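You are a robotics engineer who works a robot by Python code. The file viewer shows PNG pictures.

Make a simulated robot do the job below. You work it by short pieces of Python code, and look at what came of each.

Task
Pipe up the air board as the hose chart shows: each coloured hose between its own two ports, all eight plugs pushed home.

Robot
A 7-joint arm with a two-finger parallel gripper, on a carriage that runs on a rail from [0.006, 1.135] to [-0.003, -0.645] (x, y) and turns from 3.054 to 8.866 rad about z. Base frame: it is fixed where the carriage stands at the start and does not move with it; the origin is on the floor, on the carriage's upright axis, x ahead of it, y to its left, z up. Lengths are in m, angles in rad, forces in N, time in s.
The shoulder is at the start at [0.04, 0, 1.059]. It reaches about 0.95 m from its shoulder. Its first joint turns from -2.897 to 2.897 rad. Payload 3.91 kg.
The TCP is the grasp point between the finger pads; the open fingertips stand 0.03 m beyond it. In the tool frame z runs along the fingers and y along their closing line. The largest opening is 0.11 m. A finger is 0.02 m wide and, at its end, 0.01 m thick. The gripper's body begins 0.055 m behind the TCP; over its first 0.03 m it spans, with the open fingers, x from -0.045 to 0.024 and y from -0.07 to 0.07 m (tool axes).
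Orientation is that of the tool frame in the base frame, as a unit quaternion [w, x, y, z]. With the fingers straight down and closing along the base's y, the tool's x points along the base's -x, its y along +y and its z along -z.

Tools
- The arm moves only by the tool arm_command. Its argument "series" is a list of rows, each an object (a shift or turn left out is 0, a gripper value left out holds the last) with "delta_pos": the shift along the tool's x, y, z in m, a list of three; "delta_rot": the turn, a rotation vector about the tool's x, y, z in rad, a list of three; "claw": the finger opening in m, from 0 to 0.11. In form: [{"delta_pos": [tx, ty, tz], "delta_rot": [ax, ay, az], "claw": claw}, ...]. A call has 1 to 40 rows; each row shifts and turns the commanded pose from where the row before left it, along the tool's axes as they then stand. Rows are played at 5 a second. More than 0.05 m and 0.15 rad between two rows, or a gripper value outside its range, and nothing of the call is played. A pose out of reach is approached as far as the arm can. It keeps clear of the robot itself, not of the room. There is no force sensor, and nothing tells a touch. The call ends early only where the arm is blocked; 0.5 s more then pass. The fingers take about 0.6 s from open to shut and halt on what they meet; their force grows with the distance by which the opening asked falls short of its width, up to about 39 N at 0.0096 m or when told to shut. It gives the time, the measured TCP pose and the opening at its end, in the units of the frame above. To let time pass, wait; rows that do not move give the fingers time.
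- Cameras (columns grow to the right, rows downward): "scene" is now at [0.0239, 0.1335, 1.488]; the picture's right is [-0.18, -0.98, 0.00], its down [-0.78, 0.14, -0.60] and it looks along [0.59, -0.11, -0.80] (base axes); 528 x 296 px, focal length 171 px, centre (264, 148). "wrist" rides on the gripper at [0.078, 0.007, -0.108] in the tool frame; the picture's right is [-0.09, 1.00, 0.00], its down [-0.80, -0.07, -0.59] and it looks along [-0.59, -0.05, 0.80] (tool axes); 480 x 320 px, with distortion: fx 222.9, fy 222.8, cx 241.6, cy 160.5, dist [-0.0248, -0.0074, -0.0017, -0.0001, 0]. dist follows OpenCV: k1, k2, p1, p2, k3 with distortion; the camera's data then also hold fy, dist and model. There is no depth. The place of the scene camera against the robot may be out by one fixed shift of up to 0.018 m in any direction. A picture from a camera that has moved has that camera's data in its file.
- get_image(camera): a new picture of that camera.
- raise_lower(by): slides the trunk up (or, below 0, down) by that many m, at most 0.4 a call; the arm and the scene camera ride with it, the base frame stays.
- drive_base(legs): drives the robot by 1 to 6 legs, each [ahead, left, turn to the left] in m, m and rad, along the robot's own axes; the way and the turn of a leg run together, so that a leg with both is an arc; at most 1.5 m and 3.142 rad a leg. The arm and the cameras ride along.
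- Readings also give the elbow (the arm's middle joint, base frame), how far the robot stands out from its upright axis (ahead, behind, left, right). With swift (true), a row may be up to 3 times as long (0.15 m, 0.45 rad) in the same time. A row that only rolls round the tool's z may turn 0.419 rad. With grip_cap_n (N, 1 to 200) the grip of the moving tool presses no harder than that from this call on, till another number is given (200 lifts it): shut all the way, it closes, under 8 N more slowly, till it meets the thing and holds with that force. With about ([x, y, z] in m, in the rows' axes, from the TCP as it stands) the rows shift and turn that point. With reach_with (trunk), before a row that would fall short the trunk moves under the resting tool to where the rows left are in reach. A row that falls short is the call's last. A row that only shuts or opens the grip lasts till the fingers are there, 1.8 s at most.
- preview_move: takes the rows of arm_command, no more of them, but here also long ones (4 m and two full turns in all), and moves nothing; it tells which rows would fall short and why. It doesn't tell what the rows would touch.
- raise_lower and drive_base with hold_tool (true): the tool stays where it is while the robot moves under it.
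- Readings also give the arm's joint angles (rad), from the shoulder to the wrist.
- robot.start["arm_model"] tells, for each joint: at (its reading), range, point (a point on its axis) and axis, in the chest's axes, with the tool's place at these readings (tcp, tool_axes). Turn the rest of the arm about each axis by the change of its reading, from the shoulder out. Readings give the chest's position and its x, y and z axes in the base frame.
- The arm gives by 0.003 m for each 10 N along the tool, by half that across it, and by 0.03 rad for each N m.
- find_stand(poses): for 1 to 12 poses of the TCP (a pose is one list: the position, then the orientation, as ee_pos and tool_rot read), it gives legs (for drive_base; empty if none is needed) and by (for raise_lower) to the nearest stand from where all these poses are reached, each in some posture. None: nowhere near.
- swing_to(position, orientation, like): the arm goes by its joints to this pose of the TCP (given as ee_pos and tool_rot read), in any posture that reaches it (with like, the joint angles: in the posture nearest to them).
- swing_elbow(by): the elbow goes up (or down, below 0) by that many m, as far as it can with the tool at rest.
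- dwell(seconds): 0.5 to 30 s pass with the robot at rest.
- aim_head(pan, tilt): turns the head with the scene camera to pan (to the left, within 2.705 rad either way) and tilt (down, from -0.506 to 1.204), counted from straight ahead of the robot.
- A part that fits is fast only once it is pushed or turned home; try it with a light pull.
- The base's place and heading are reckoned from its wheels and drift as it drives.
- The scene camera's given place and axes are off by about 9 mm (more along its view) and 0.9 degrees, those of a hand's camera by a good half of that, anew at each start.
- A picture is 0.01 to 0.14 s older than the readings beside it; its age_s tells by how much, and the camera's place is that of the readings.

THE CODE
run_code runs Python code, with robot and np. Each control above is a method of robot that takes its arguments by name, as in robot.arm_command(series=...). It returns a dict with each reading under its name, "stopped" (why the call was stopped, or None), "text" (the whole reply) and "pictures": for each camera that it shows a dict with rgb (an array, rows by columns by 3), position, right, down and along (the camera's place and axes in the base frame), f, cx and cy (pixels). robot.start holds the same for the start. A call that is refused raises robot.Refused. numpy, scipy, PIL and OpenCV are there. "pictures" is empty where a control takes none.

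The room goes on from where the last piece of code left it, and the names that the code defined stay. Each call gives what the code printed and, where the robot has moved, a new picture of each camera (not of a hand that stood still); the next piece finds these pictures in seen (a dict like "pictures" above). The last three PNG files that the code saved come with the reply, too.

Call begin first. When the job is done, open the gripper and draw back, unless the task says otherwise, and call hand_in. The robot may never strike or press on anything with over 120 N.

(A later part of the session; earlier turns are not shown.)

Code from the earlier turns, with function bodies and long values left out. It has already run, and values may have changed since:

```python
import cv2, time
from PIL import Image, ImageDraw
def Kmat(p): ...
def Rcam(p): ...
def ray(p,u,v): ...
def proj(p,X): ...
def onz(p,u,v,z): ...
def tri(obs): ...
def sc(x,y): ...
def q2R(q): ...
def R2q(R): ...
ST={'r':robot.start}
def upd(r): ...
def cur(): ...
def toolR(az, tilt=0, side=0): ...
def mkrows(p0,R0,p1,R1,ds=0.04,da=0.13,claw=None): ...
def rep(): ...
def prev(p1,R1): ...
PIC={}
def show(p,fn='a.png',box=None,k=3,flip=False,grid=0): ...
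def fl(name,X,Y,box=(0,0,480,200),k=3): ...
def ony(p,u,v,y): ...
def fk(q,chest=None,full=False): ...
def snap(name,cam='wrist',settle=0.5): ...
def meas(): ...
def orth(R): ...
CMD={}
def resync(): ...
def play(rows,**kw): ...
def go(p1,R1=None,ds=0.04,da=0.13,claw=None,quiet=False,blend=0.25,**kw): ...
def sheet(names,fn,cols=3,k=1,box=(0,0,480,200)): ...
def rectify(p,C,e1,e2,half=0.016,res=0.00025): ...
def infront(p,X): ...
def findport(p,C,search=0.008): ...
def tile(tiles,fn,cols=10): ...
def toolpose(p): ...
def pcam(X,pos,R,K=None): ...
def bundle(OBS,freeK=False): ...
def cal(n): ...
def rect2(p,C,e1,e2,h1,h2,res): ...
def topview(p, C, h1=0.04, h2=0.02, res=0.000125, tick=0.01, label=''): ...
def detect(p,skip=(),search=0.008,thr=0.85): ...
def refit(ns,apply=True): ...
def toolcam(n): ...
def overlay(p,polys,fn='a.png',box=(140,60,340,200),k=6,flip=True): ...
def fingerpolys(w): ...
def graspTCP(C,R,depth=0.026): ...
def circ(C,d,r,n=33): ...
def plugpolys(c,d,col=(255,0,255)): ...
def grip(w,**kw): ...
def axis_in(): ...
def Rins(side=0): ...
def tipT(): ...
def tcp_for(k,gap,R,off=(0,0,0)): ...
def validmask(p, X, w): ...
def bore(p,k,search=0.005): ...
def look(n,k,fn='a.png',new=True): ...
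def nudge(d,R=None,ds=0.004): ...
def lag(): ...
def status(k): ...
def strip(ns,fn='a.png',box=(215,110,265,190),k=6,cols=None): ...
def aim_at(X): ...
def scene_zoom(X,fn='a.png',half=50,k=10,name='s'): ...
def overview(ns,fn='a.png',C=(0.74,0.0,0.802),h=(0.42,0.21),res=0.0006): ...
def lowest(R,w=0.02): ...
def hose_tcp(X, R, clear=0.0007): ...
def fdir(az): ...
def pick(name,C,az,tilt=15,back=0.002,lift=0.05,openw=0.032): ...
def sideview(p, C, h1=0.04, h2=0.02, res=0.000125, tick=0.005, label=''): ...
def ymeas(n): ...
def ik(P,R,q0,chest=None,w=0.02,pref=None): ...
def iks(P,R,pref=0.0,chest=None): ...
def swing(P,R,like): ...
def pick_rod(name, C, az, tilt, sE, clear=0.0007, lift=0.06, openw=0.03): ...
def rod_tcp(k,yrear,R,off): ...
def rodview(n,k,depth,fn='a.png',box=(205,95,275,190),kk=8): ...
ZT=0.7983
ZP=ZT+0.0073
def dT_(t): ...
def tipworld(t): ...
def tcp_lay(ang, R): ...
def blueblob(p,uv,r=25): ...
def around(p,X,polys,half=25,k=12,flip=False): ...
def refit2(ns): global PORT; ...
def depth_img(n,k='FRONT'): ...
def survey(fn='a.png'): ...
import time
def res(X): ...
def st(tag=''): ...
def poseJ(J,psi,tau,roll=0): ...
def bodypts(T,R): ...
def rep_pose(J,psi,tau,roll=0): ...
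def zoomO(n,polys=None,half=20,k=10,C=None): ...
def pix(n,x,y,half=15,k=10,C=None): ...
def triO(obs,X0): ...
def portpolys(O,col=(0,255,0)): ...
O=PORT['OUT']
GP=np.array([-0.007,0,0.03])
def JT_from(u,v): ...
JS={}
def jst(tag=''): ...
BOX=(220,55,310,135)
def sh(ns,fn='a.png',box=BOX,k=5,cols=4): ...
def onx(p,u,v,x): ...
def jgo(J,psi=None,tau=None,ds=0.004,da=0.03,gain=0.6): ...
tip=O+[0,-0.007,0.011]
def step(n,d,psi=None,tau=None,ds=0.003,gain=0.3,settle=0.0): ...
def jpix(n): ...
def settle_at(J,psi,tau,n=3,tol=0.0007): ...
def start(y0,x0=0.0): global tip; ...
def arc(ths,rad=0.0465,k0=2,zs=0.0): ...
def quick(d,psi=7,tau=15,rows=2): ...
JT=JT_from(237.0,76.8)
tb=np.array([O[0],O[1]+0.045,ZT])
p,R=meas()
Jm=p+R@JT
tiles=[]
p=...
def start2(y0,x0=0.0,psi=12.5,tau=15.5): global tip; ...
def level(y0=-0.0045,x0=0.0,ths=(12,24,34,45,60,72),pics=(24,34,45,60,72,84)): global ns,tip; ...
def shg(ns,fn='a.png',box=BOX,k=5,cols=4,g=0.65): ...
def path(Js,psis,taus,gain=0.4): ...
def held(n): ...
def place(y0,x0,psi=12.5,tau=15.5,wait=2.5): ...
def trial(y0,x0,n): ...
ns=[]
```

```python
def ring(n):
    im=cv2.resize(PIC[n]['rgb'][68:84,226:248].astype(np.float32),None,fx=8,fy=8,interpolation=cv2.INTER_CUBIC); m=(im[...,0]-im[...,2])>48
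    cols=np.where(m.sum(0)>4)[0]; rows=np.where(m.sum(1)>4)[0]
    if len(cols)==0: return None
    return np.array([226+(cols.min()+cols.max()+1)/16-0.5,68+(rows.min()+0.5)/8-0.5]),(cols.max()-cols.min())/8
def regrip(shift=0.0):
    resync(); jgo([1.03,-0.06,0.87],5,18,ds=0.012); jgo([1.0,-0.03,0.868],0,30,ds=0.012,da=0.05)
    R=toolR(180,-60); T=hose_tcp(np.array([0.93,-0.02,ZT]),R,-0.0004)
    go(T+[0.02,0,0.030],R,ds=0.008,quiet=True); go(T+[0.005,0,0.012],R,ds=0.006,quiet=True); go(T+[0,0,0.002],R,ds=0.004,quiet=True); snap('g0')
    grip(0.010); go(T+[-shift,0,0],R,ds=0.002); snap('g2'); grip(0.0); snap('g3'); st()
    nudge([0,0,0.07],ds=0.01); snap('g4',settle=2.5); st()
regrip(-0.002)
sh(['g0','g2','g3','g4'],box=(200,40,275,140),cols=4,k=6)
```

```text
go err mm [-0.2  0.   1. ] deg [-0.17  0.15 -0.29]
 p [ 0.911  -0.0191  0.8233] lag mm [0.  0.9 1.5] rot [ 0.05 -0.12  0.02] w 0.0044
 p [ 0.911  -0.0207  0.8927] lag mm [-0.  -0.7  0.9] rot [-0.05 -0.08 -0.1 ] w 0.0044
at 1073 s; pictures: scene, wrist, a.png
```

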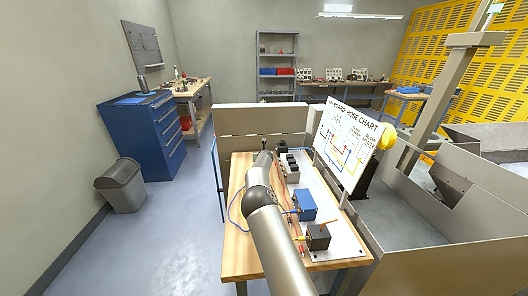

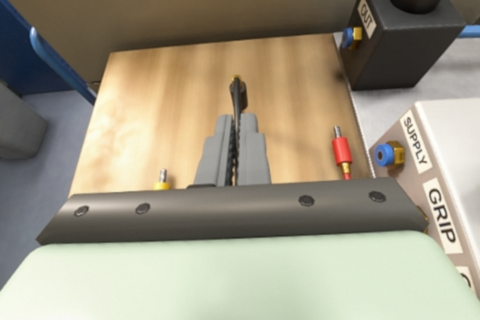

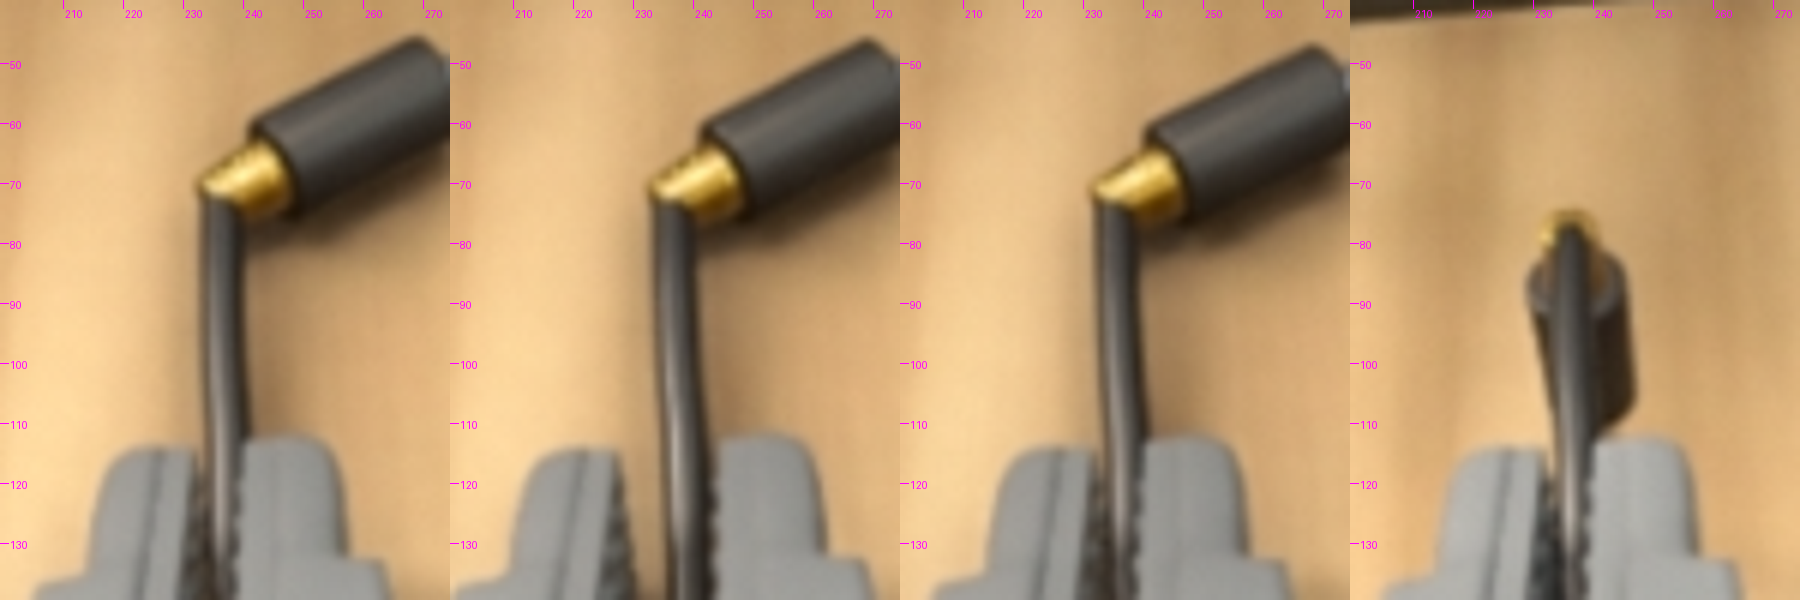

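```python
p=cal('g3'); X=onz(p,234.7,72.0,ZP); j=p['Rt'].T@(X-p['t']); LJ=np.linalg.norm(j-GP)-0.0008; print(LJ, ring('g4'))
JT=JT_from(236.0,77.3); print(JT)
resync(); jgo([1.01,-0.05,0.88],8,18,ds=0.015,da=0.06); jgo(O+[-0.01,0.04,0.06],10,14,ds=0.015)
def place(y0,x0,psi=12.5,tau=15.5,wait=2.5):
    global JT
    t=O+[x0,y0,0.0092]
    jgo(O+[x0,0.03,0.062],psi,tau,ds=0.015); jgo(O+[x0,0.008,0.066],ds=0.01); jgo(t+[0,0,0.056]); snap('a0',settle=1.0)
    rg=ring('a0')
    if rg is not None and 7<rg[1]<11.5: JT=JT_from(rg[0][0],77.8)
    settle_at(t+[0,0,0.0545],psi,tau,n=4); snap('a0',settle=wait-1); p,R=meas(); e=p+R@JT-O
    return t,e*1000,ring('a0')
def trial2(y0,x0,pref,stages=((12,24),(36,48),(60,72),(84,92))):
    t,e,jp=place(y0,x0); print('placed',e.round(1),jp)
    c=O+[x0,0,0.009]; out=[]
    path([t+[0,0,0.050],t+[0,0,0.046]],[12.5]*2,[15.5]*2); jst('touch')
    for k,sg in enumerate(stages):
        Js=[c+np.interp(th,[0,20,40],[0.046,0.0435,0.0415])*np.array([0,np.sin(np.radians(th)),np.cos(np.radians(th))]) for th in sg]
        path(Js,[12.5-th/60 for th in sg],[15.5]*len(sg)); n=pref+str(k); snap(n,settle=0); out.append(n)
    jst(n); return out
ns=trial2(-0.0008,0.002,'e')
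shg(ns,box=(220,55,300,130),cols=4,k=6)
```

```text
0.057122787128035465 (array([236.5   ,  67.5625]), np.float64(21.875))
[ 0.0199 -0.0006  0.0804]
placed [ 1.  -1.6 64. ] (array([235.4375,  74.9375]), np.float64(10.75))
touch J-O cmd [ 2.  -0.8 55.2] meas [ 2.5  1.3 55.7] j4 0.421 w 0.0043
e3 J-O cmd [ 2.  41.5  7.6] meas [ 1.7 42.6  7.7] j4 0.424 w 0.0043
at 1092 s; pictures: scene, wrist, a.png
```

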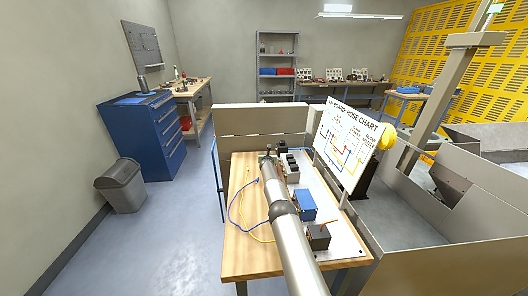

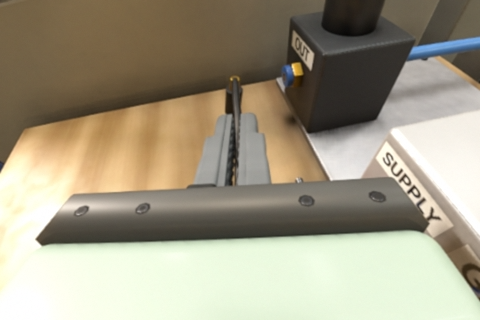

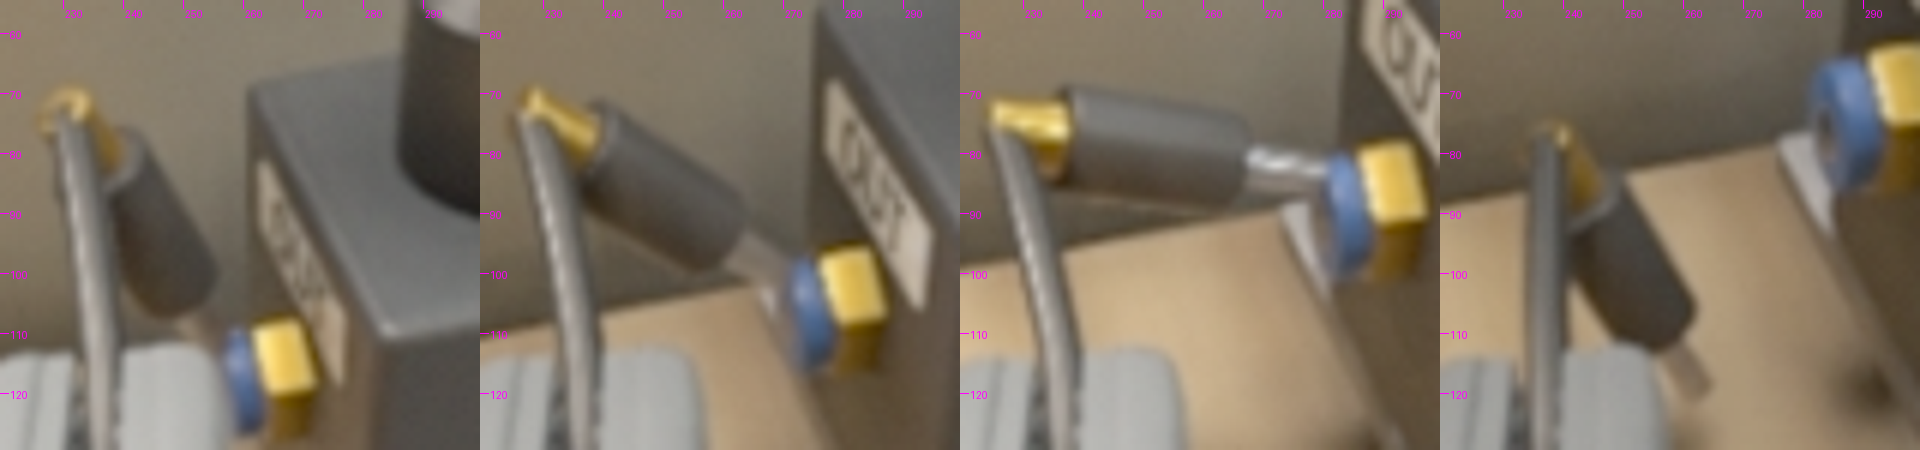

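```python
def zo(n,extra=[],half=16,k=18,g=0.7,ov=True):
    p=cal(n); q=dict(p); q['rgb']=(255*(p['rgb']/255.)**g).astype(np.uint8); u,v=proj(p,O+[0,0.003,0.003])[0].astype(int)
    return overlay(q,(portpolys(O)+extra) if ov else [],None,box=(u-half,v-half,u+half,v+half),k=k,flip=False)
tile([zo(n,ov=False) for n in ('e0','e1','e2')]+[zo(n) for n in ('e0','e1','e2')],'a.png',3)
for n,uv in (('e1',(227.7,73)),('e2',(225,74.5))): print(n,((onx(cal(n),*uv,O[0]+0.002)-O)*1000).round(1))
```

```text
e1 [ 2.  37.1 42.7]
e2 [ 2.  48.4 26.8]
at 1092 s; pictures: a.png
```

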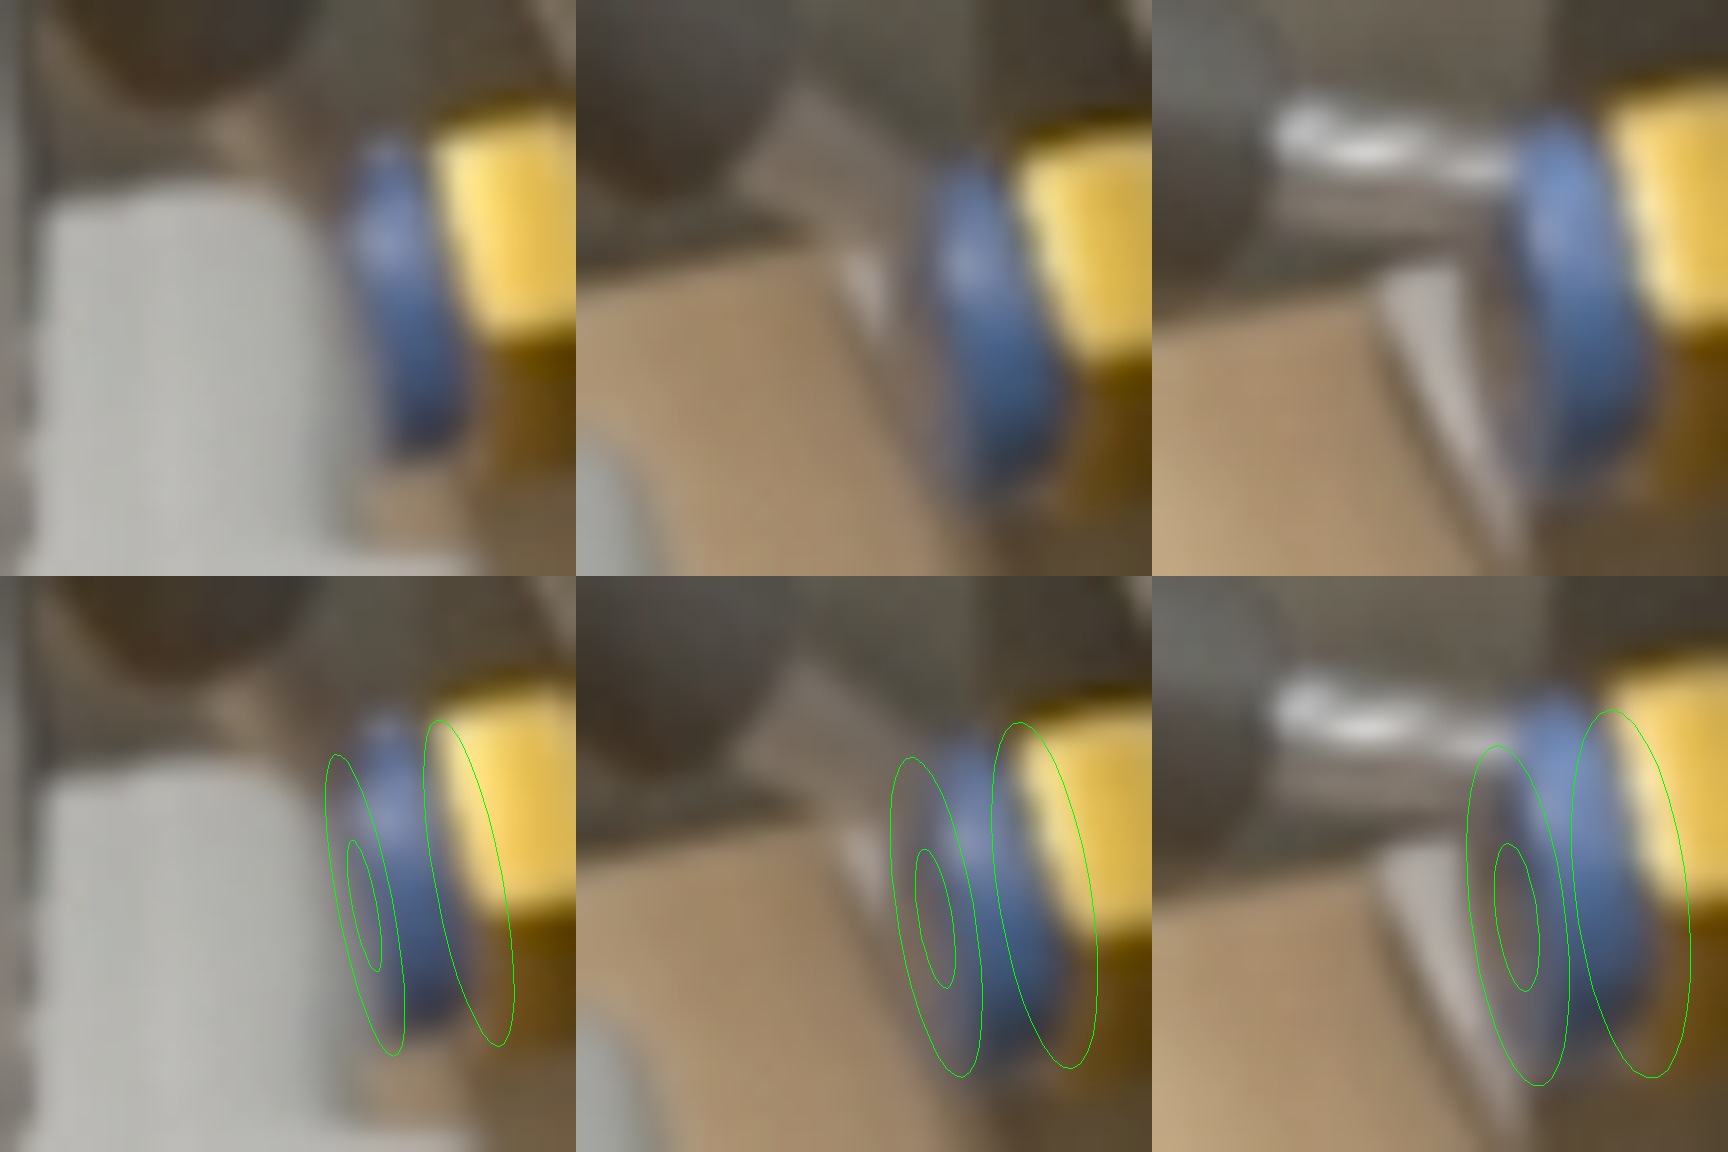

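```python
def trial3(y0,x0,pref,stages=((12,24,36,48,60,70),(78,),(85,)),rad=0.0415,xe=None):
    t,e,jp=place(y0,x0); c=O+[x0,0,0.009]; out=[]
    path([t+[0,0,0.051]],[12.5],[15.5],gain=0.7); p,R=meas(); print(pref,'placed',e.round(1),'touch',((p+R@JT-O)*1000).round(1),'w',ST['r']['grip_width'])
    first=True
    for k,sg in enumerate(stages):
        Js=[c+np.interp(th,[0,20,40],[0.046,0.0435,rad])*np.array([0,np.sin(np.radians(th)),np.cos(np.radians(th))]) for th in sg]
        ps=[12.5-th/60 for th in sg]
        if first: Js=[t+[0,0,0.046]]+Js; ps=[12.5]+ps; first=False
        path(Js,ps,[15.5]*len(Js)); n=pref+str(k); snap(n,settle=0); out.append(n); h=held(n); print('  ',sg[-1],h,end='')
        if h>13: print(); return out,False
    print(); jst(n); return out,True
ns=[]
for i in range(3):
    o,ok=trial3(-0.0003,0.001,'f%d_'%i); ns+=o
    if ok: break
shg(ns,box=(218,55,303,110),cols=3,k=7)
```

```text
f0_ placed [ 0.4 -0.1 63.6] touch [ 0.   0.1 59.9] w 0.0042
   70 18.7
f1_ placed [ 1.2 -0.4 62.7] touch [ 1.1 -0.4 60. ] w 0.0042
   70 20.0
f2_ placed [ 1.1 -0.4 63.6] touch [ 1.4  0.2 60.8] w 0.0042
   70 17.6
at 1138 s; pictures: scene, wrist, a.png
```

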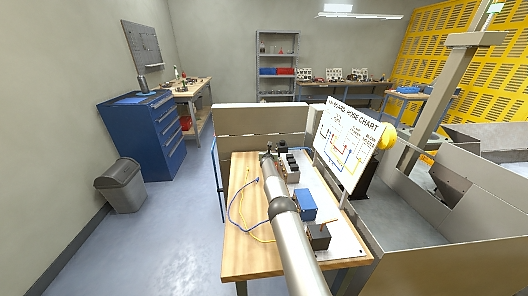

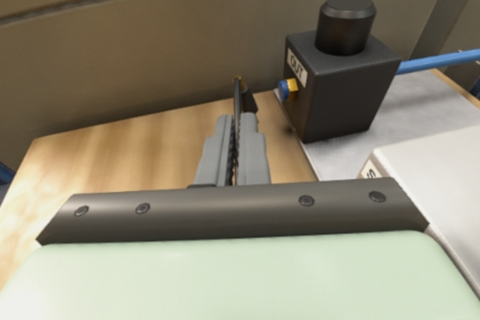

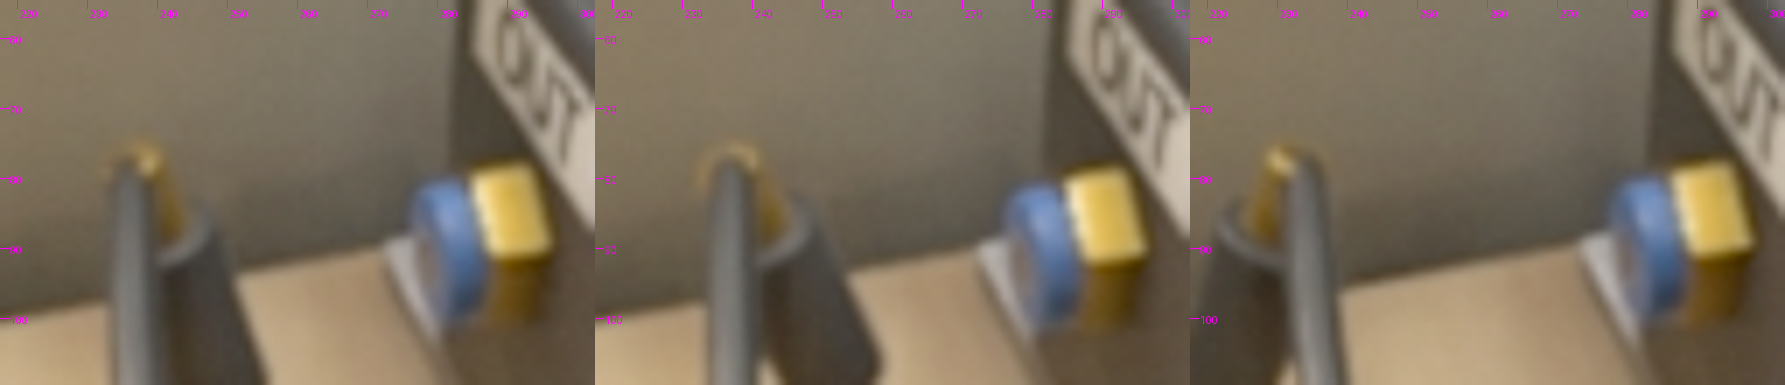

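```python
def held(n):
    p=cal(n); J=p['t']+p['Rt']@JT; best=1e9; E=O+[0,0,0.008]; d=(J-E)/np.linalg.norm(J-E)
    for dz in (-0.004,0,0.003):
        X=E+0.027*d+[0,0,dz]; u,v=proj(p,X)[0].round().astype(int); c=p['rgb'][v-1:v+2,u-2:u+3].reshape(-1,3).mean(0); best=min(best,c[0]-c[2])
    return round(best,1)
print([held(n) for n in ('e0','e1','e2','e3','f0_0')])
_place=place
def place(y0,x0,psi=12.5,tau=15.5,wait=4.5): return _place(y0,x0,psi,tau,wait)
ns=[]
for i in range(3):
    o,ok=trial3(-0.0014,0.0015,'f%d_'%i,stages=((12,24,36),(48,60),(72,),(80,),(86,))); ns+=o
    if ok: break
shg(ns,box=(218,55,303,125),cols=4,k=5)
```

```text
[np.float64(10.0), np.float64(7.3), np.float64(6.6), np.float64(16.7), np.float64(20.1)]
f0_ placed [ 1.2 -1.1 62.1] touch [ 2.1 -1.2 59.3] w 0.0042
   36 10.3   60 16.3
f1_ placed [ 1.8 -1.7 61.3] touch [ 0.7 -2.  62.1] w 0.0042
   36 10.0   60 8.6   72 8.1   80 21.7
f2_ placed [ 1.1 -1.3 63.7] touch [ 1.1 -2.  59.2] w 0.0042
   36 8.1   60 21.5
at 1190 s; pictures: scene, wrist, a.png
```

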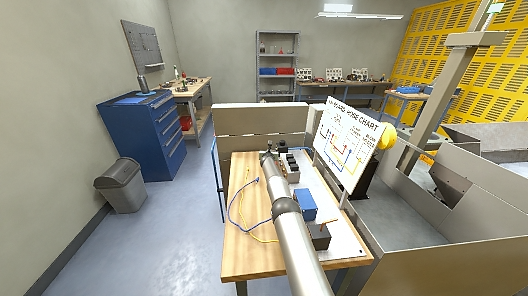

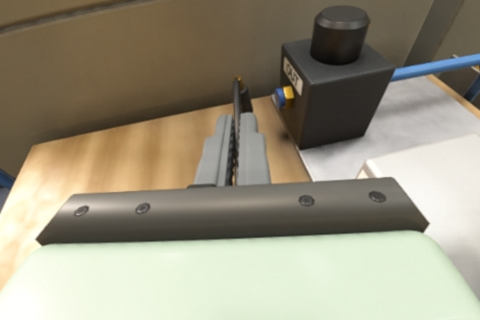

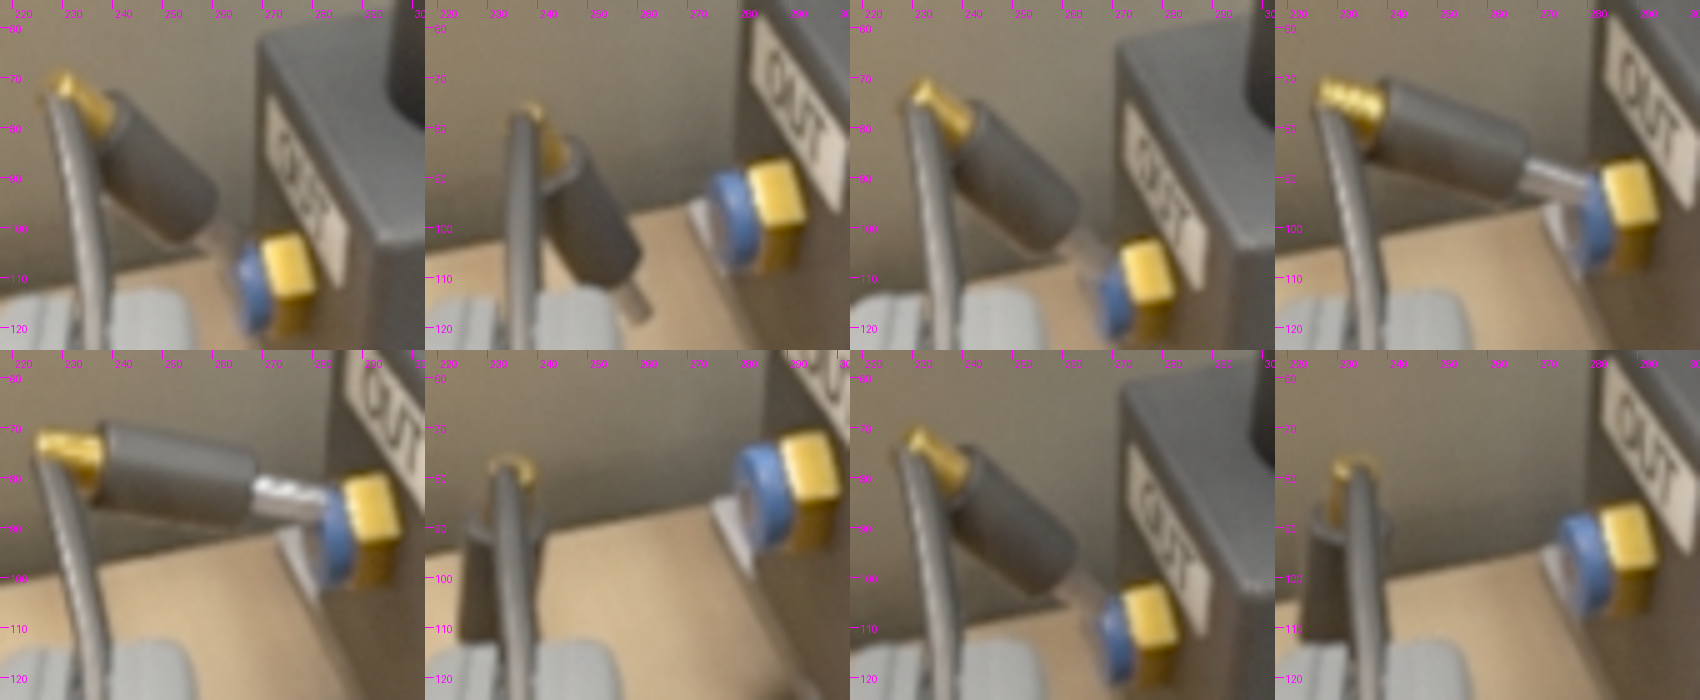

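```python
LOG=[]
def trial4(y0,x0,n,ths=(15,33,52,70,87,100),rad=0.042,wait=3.5):
    t,e,jp=_place(y0,x0,12.5,15.5,wait); c=O+[x0,0,0.009]
    Js=[t+[0,0,0.050],t+[0,0,0.046]]+[c+np.interp(th,[0,20,40],[0.046,0.0435,rad])*np.array([0,np.sin(np.radians(th)),np.cos(np.radians(th))]) for th in ths]
    path(Js,[12.5,12.5]+[12.5-th/60 for th in ths],[15.5]*len(Js)); snap(n,settle=0); h=held(n); p,R=meas()
    print(n,'placed',e.round(1),'end',((p+R@JT-O)*1000).round(1),'held',h,'w',ST['r']['grip_width']); LOG.append((e,h)); return h<13
t0=time.time(); ns=[]
for i,(y0,x0) in enumerate(((-1.6,1),(-2.2,1),(-1.6,-0.5),(-1.2,0),(-2.2,2.5))):
    n='f%d'%i; ns.append(n)
    if trial4(y0*1e-3,x0*1e-3,n): break
print(time.time()-t0)
shg(ns,box=(218,45,308,115),cols=3,k=7)
```

```text
f0 placed [ 1.3 -1.6 64.2] end [ 1.7 43.7 -0.1] held 19.3 w 0.0042
f1 placed [ 0.6 -2.4 63.3] end [ 2.  42.6  0.4] held 21.4 w 0.0042
f2 placed [ 0.3 -0.5 64.8] end [-0.7 42.9  0.9] held 18.3 w 0.0042
f3 placed [ 0.7 -0.1 64.4] end [-0.7 43.2  1.3] held 21.8 w 0.0042
f4 placed [ 2.2 -1.8 64.1] end [ 3.1 42.3  1.4] held 19.5 w 0.0042
86.54237413406372
at 1263 s; pictures: scene, wrist, a.png
```

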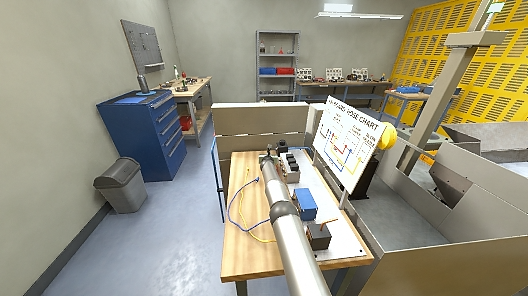

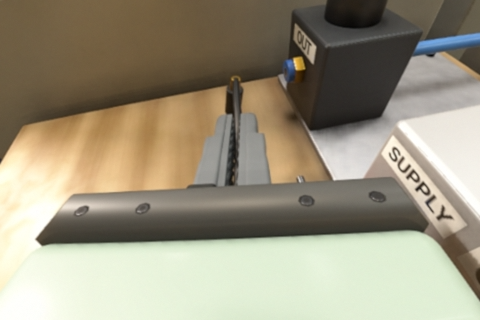

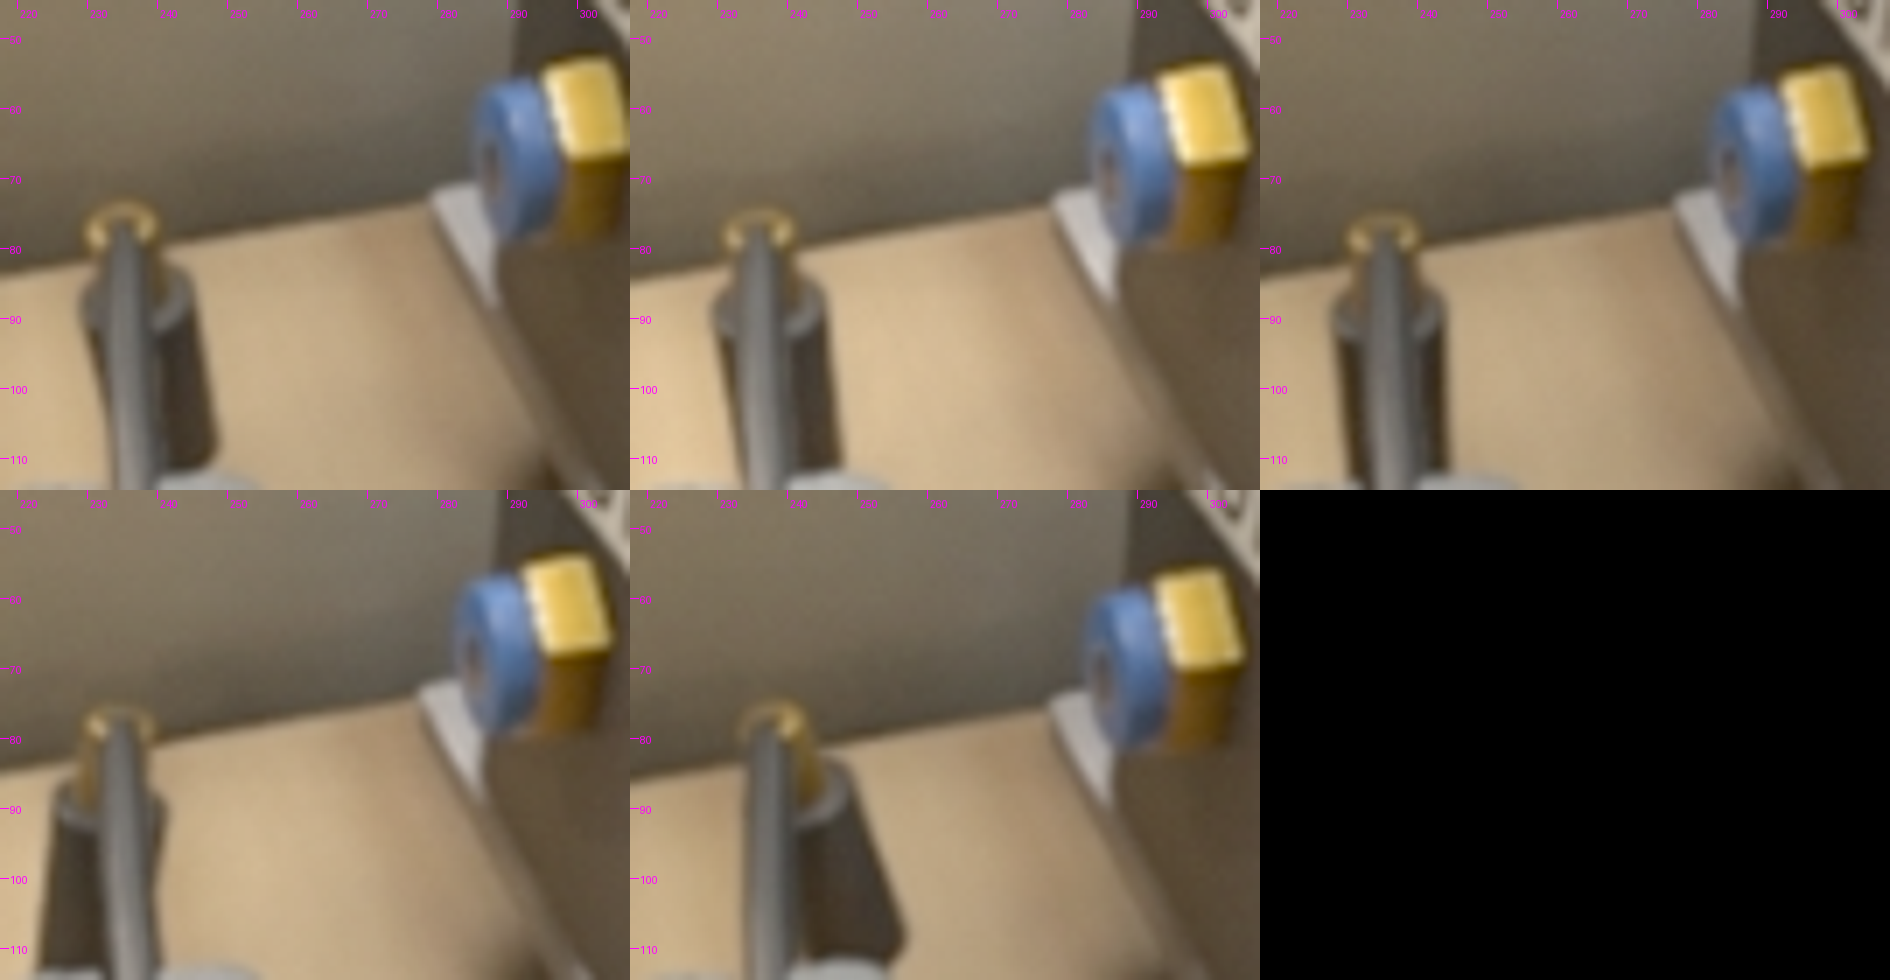

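```python
ns=[]
for i in range(3):
    o,ok=trial3(-0.0016,0.001,'f%d_'%i,stages=((12,24,36),(48,),(57,),(65,),(72,),(78,),(84,),(90,)),rad=0.042); ns+=o
    if ok or len(ns)>=14: break
def zo2(n,half=14,k=10,g=0.7):
    p=cal(n); q=dict(p); q['rgb']=(255*(p['rgb']/255.)**g).astype(np.uint8); u,v=proj(p,O+[0,0.005,0.005])[0].round().astype(int)
    im=overlay(q,[],None,box=(u-half,v-half,u+half,v+half),k=k,flip=False); ImageDraw.Draw(im).text((3,3),n,fill=(255,0,255)); return im
tile([zo2(n) for n in ns],'a.png',6)
```

```text
f0_ placed [ 1.1 -1.1 63.3] touch [ 0.7 -2.6 59.7] w 0.0042
   36 8.7   48 9.9   57 22.1
f1_ placed [ 0.7 -1.2 64.2] touch [ 1.3 -2.  61. ] w 0.0042
   36 8.9   48 24.9
f2_ placed [ 1.5 -1.5 63.9] touch [ 1.3 -2.2 60.4] w 0.0042
   36 8.6   48 21.3
at 1308 s; pictures: scene, wrist, a.png
```

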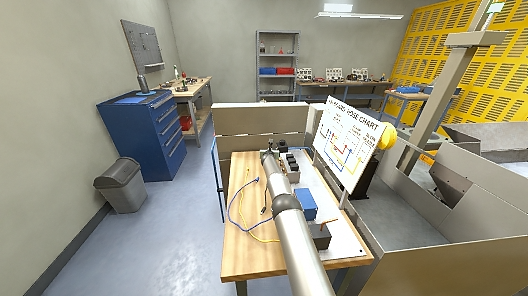

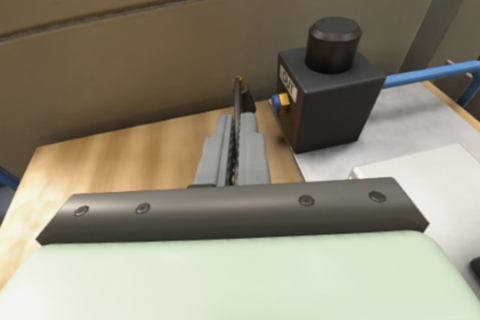

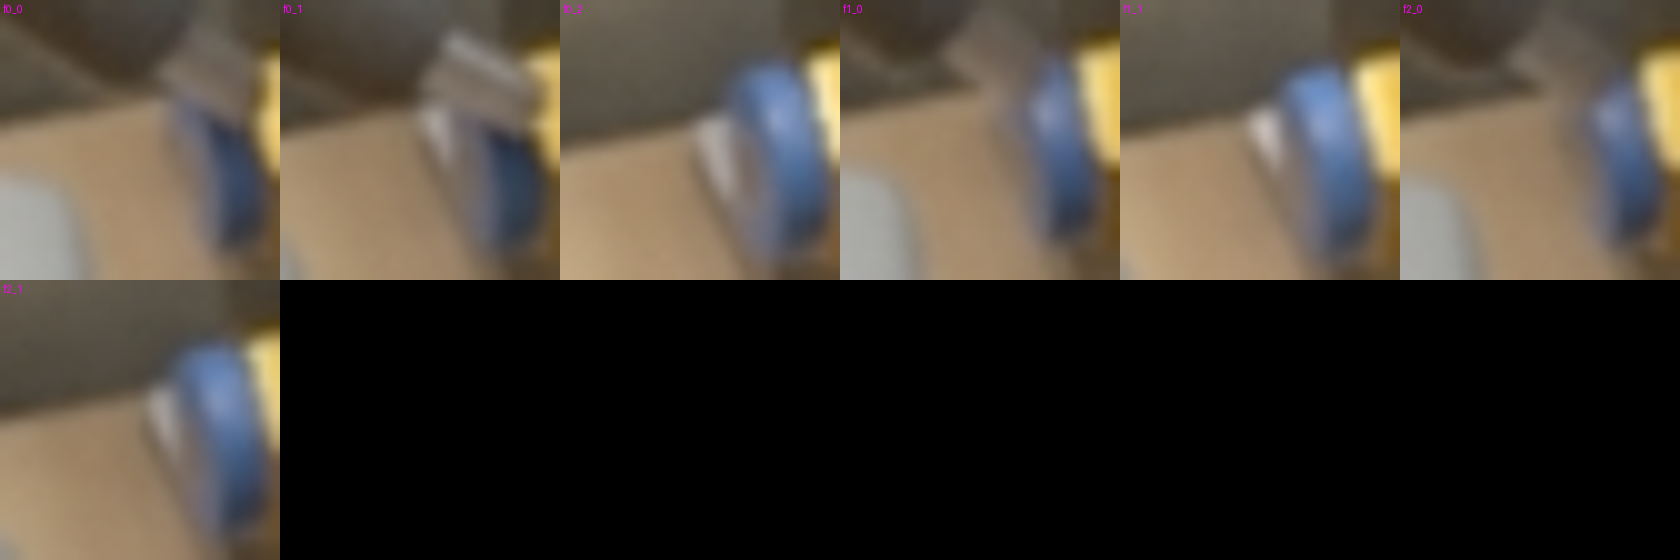

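```python
ns=[]
for i in range(3):
    o,ok=trial3(-0.0010,0.0037,'f%d_'%i,stages=((12,24,36),(50,62),(74,),(84,),(92,)),rad=0.042); ns+=o
    if ok: break
tile([zo2(n,half=16) for n in ns],'a.png',5)
```

```text
f0_ placed [ 4.4 -1.9 63.2] touch [ 2.6  1.  60.4] w 0.0042
   36 25.4
f1_ placed [ 3.9 -0.5 64. ] touch [ 3.8 -1.  59.9] w 0.0042
   36 8.7   62 21.9
f2_ placed [ 3.2 -1.1 62.3] touch [ 4.2 -2.2 59.8] w 0.0042
   36 10.0   62 9.0   74 19.5
at 1357 s; pictures: scene, wrist, a.png
```

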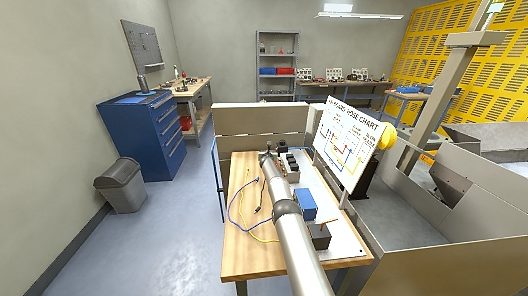

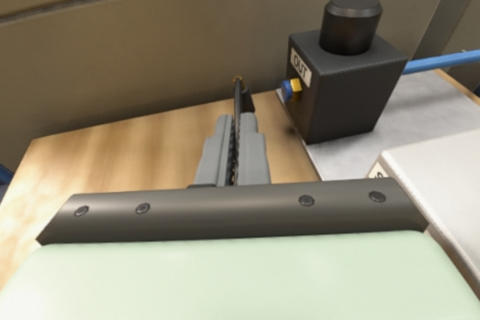

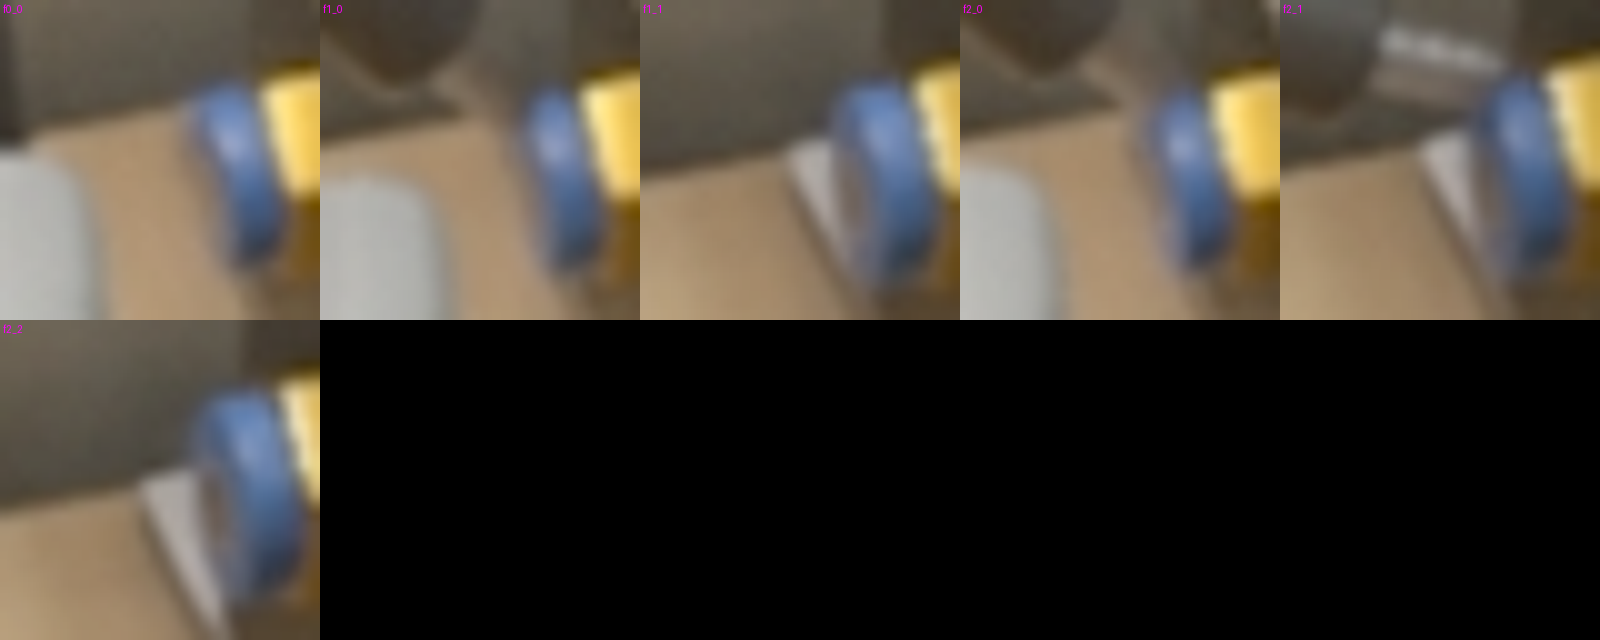

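```python
def arcJ(c,th,r): return c+r*1e-3*np.array([0,np.sin(np.radians(th)),np.cos(np.radians(th))])
def trial5(y0,x0,pref,stages,wait=3.5,dw=0.0):
    t,e,jp=_place(y0,x0,12.5,15.5,wait); c=O+[x0,0,0.009]; out=[]; print(pref,'placed',e.round(1),'w',ST['r']['grip_width'],end=' ')
    for k,sg in enumerate(stages):
        Js=[arcJ(c,th,r) for th,r in sg]
        if k==0: Js=[t+[0,0,0.050],t+[0,0,0.046]]+Js
        path(Js,[12.5]*len(Js),[15.5]*len(Js)); n=pref+str(k); snap(n,settle=0); out.append(n); h=held(n); print('|',sg[-1][0],h,end=' ')
        if h>13: print(); return out,False
    print(); jst(n); return out,True
SG=[[(15,44),(30,39),(42,35)],[(55,35)],[(70,36)],[(85,37),(96,38)]]
ns=[]
for i,y0 in enumerate((-0.6,0.0,-1.0,-0.3)):
    o,ok=trial5(y0*1e-3,0.0023,'f%d_'%i,SG); ns+=o
    if ok: break
tile([zo2(n,half=18) for n in ns],'a.png',5)
```

```text
f0_ placed [ 2.2 -1.7 64.2] w 0.0042 | 42 16.3 
f1_ placed [ 2.6  1.4 64.7] w 0.0042 | 42 9.3 | 55 6.6 | 70 7.1 | 96 12.5 
f1_3 J-O cmd [ 2.3 37.8  5. ] meas [ 1.8 38.3  4.5] j4 0.387 w 0.0042
at 1388 s; pictures: scene, wrist, a.png
```

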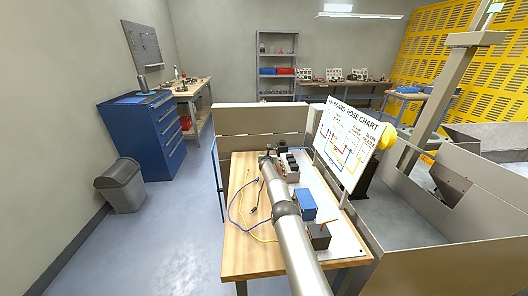

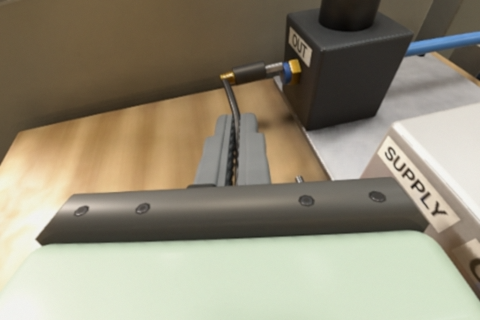

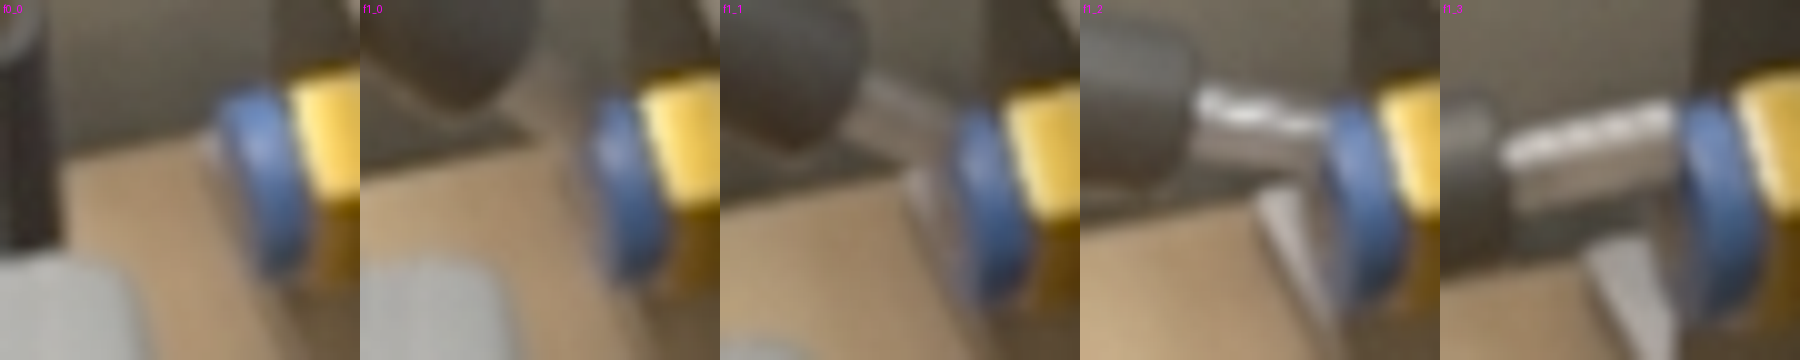

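```python
shg(['f1_3'],'b.png',box=(212,50,305,100),cols=1,k=16)
p=cal('f1_3')
for x in (0,0.0023): print('J0',((onx(p,221.8,77.7,O[0]+x)-O)*1000).round(1),'tip',((onx(p,283,66.3,O[0]+x)-O)*1000).round(1))
ns=['f1_3']
for i,x in enumerate((-1,-4,-7)):
    n='h%d'%i; jgo(O+np.array([x,38.5,3.5])*1e-3,gain=0.3); snap(n,settle=0.8); jst(n); ns.append(n)
    if held(n)>17: break
tile([zo2(n,half=18,k=12) for n in ns],'a.png',4)
```

```text
J0 [ 0.  51.9  8.6] tip [ 0.  -0.2  7.7]
J0 [ 2.3 51.8  7.2] tip [ 2.3 -1.1  6.3]
h0 J-O cmd [-1.  38.5  3.5] meas [ 0.4 38.   2.9] j4 0.433 w 0.0042
h1 J-O cmd [-4.  38.5  3.5] meas [-3.5 38.5  3.6] j4 0.508 w 0.0042
h2 J-O cmd [-7.  38.5  3.5] meas [-6.6 38.5  3.5] j4 0.559 w 0.0042
at 1394 s; pictures: scene, wrist, b.png, a.png
```

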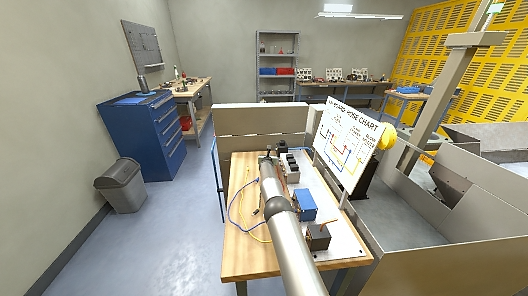

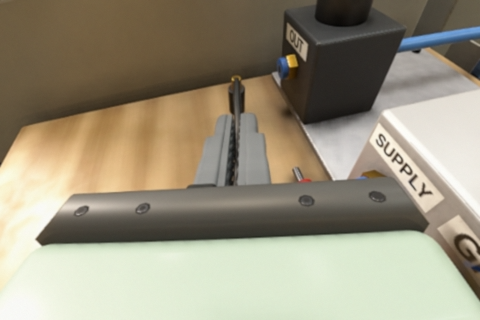

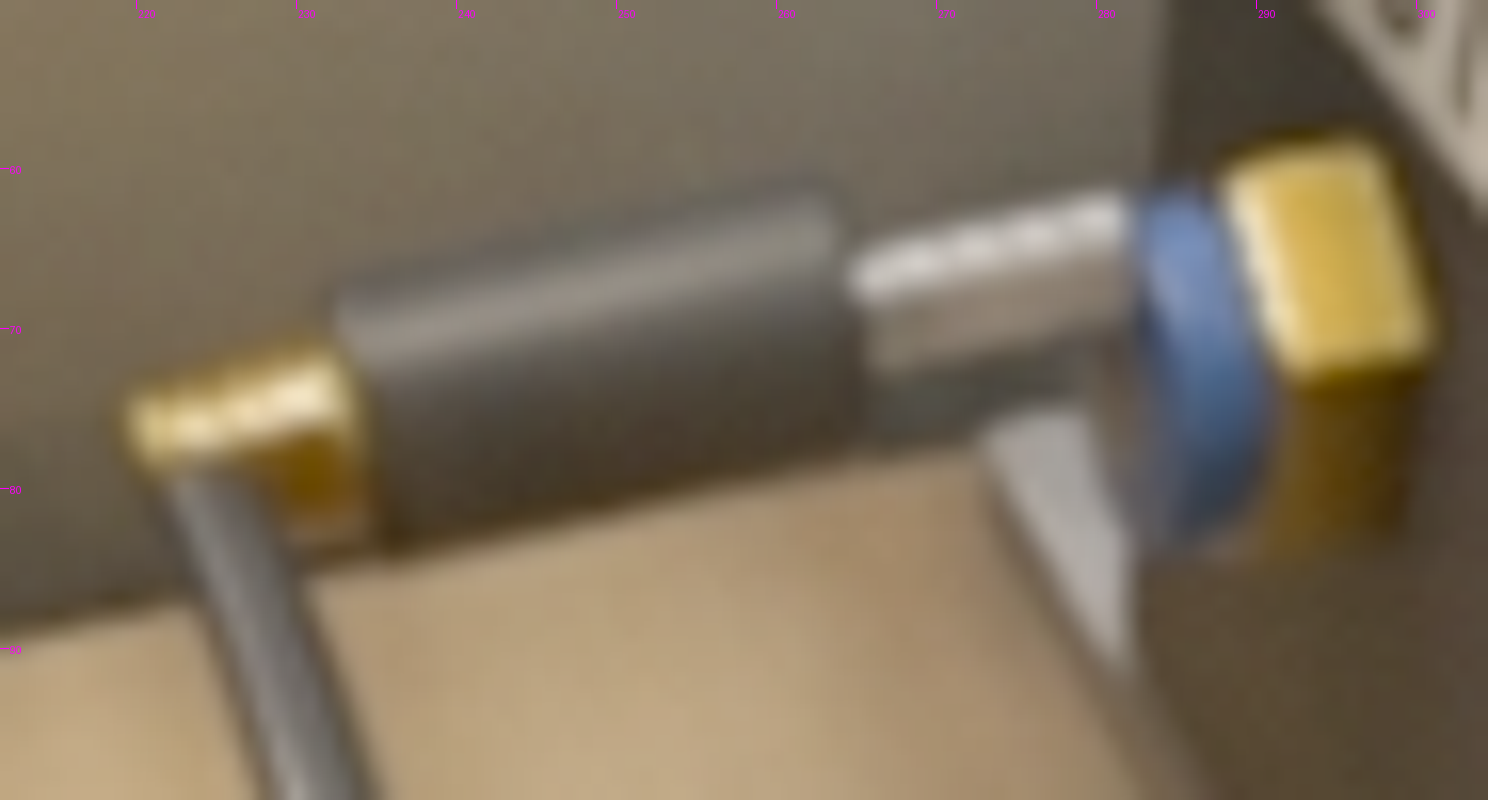

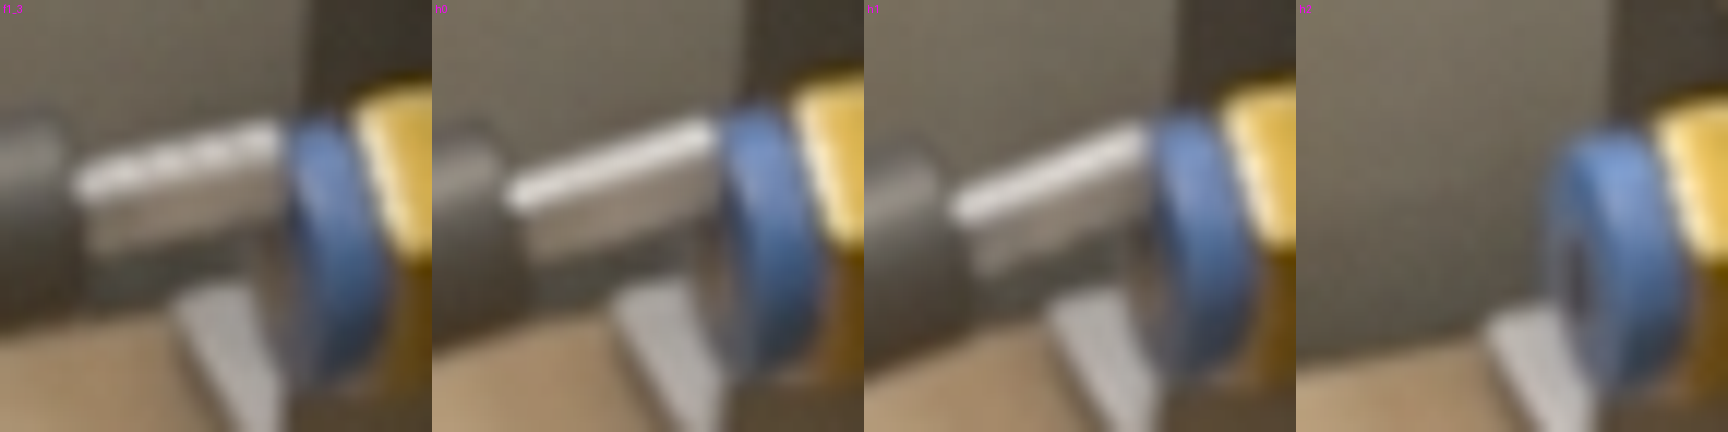

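```python
SG=[[(15,44),(30,39),(42,35),(56,35),(70,35.5),(85,37),(97,38)]]
def getlevel(ys,x0=0.0023):
    global ns
    ns=[]
    for i,y0 in enumerate(ys):
        o,ok=trial5(y0*1e-3,x0,'f%d_'%i,SG); ns+=o
        if ok: return True
    return False
def held(n):
    p=cal(n); best=1e9
    for X in ([0,0.030,0.008],[0,0.030,0.004],[0,0.030,0.0]):
        u,v=proj(p,O+X)[0].round().astype(int); c=p['rgb'][v-1:v+2,u-2:u+3].reshape(-1,3).mean(0); best=min(best,c[0]-c[2])
    return round(best,1)
print([held(n) for n in ('f1_3','h0','h1','h2')])
getlevel((0.3,0.8,-0.2,0.5,0.0))
shg(ns,box=(212,45,308,105),cols=3,k=6)
```

```text
[np.float64(13.3), np.float64(14.7), np.float64(11.9), np.float64(22.1)]
f0_ placed [ 2.2  0.  64.2] w 0.0042 | 97 13.7 
f1_ placed [ 2.2  1.7 64. ] w 0.0042 | 97 21.7 
f2_ placed [ 1.7 -0.2 64.1] w 0.0042 | 97 18.4 
f3_ placed [ 2.   0.3 63.3] w 0.0042 | 97 21.9 
f4_ placed [ 2.  -0.9 62.3] w 0.0042 | 97 21.5
at 1469 s; pictures: scene, wrist, a.png
```

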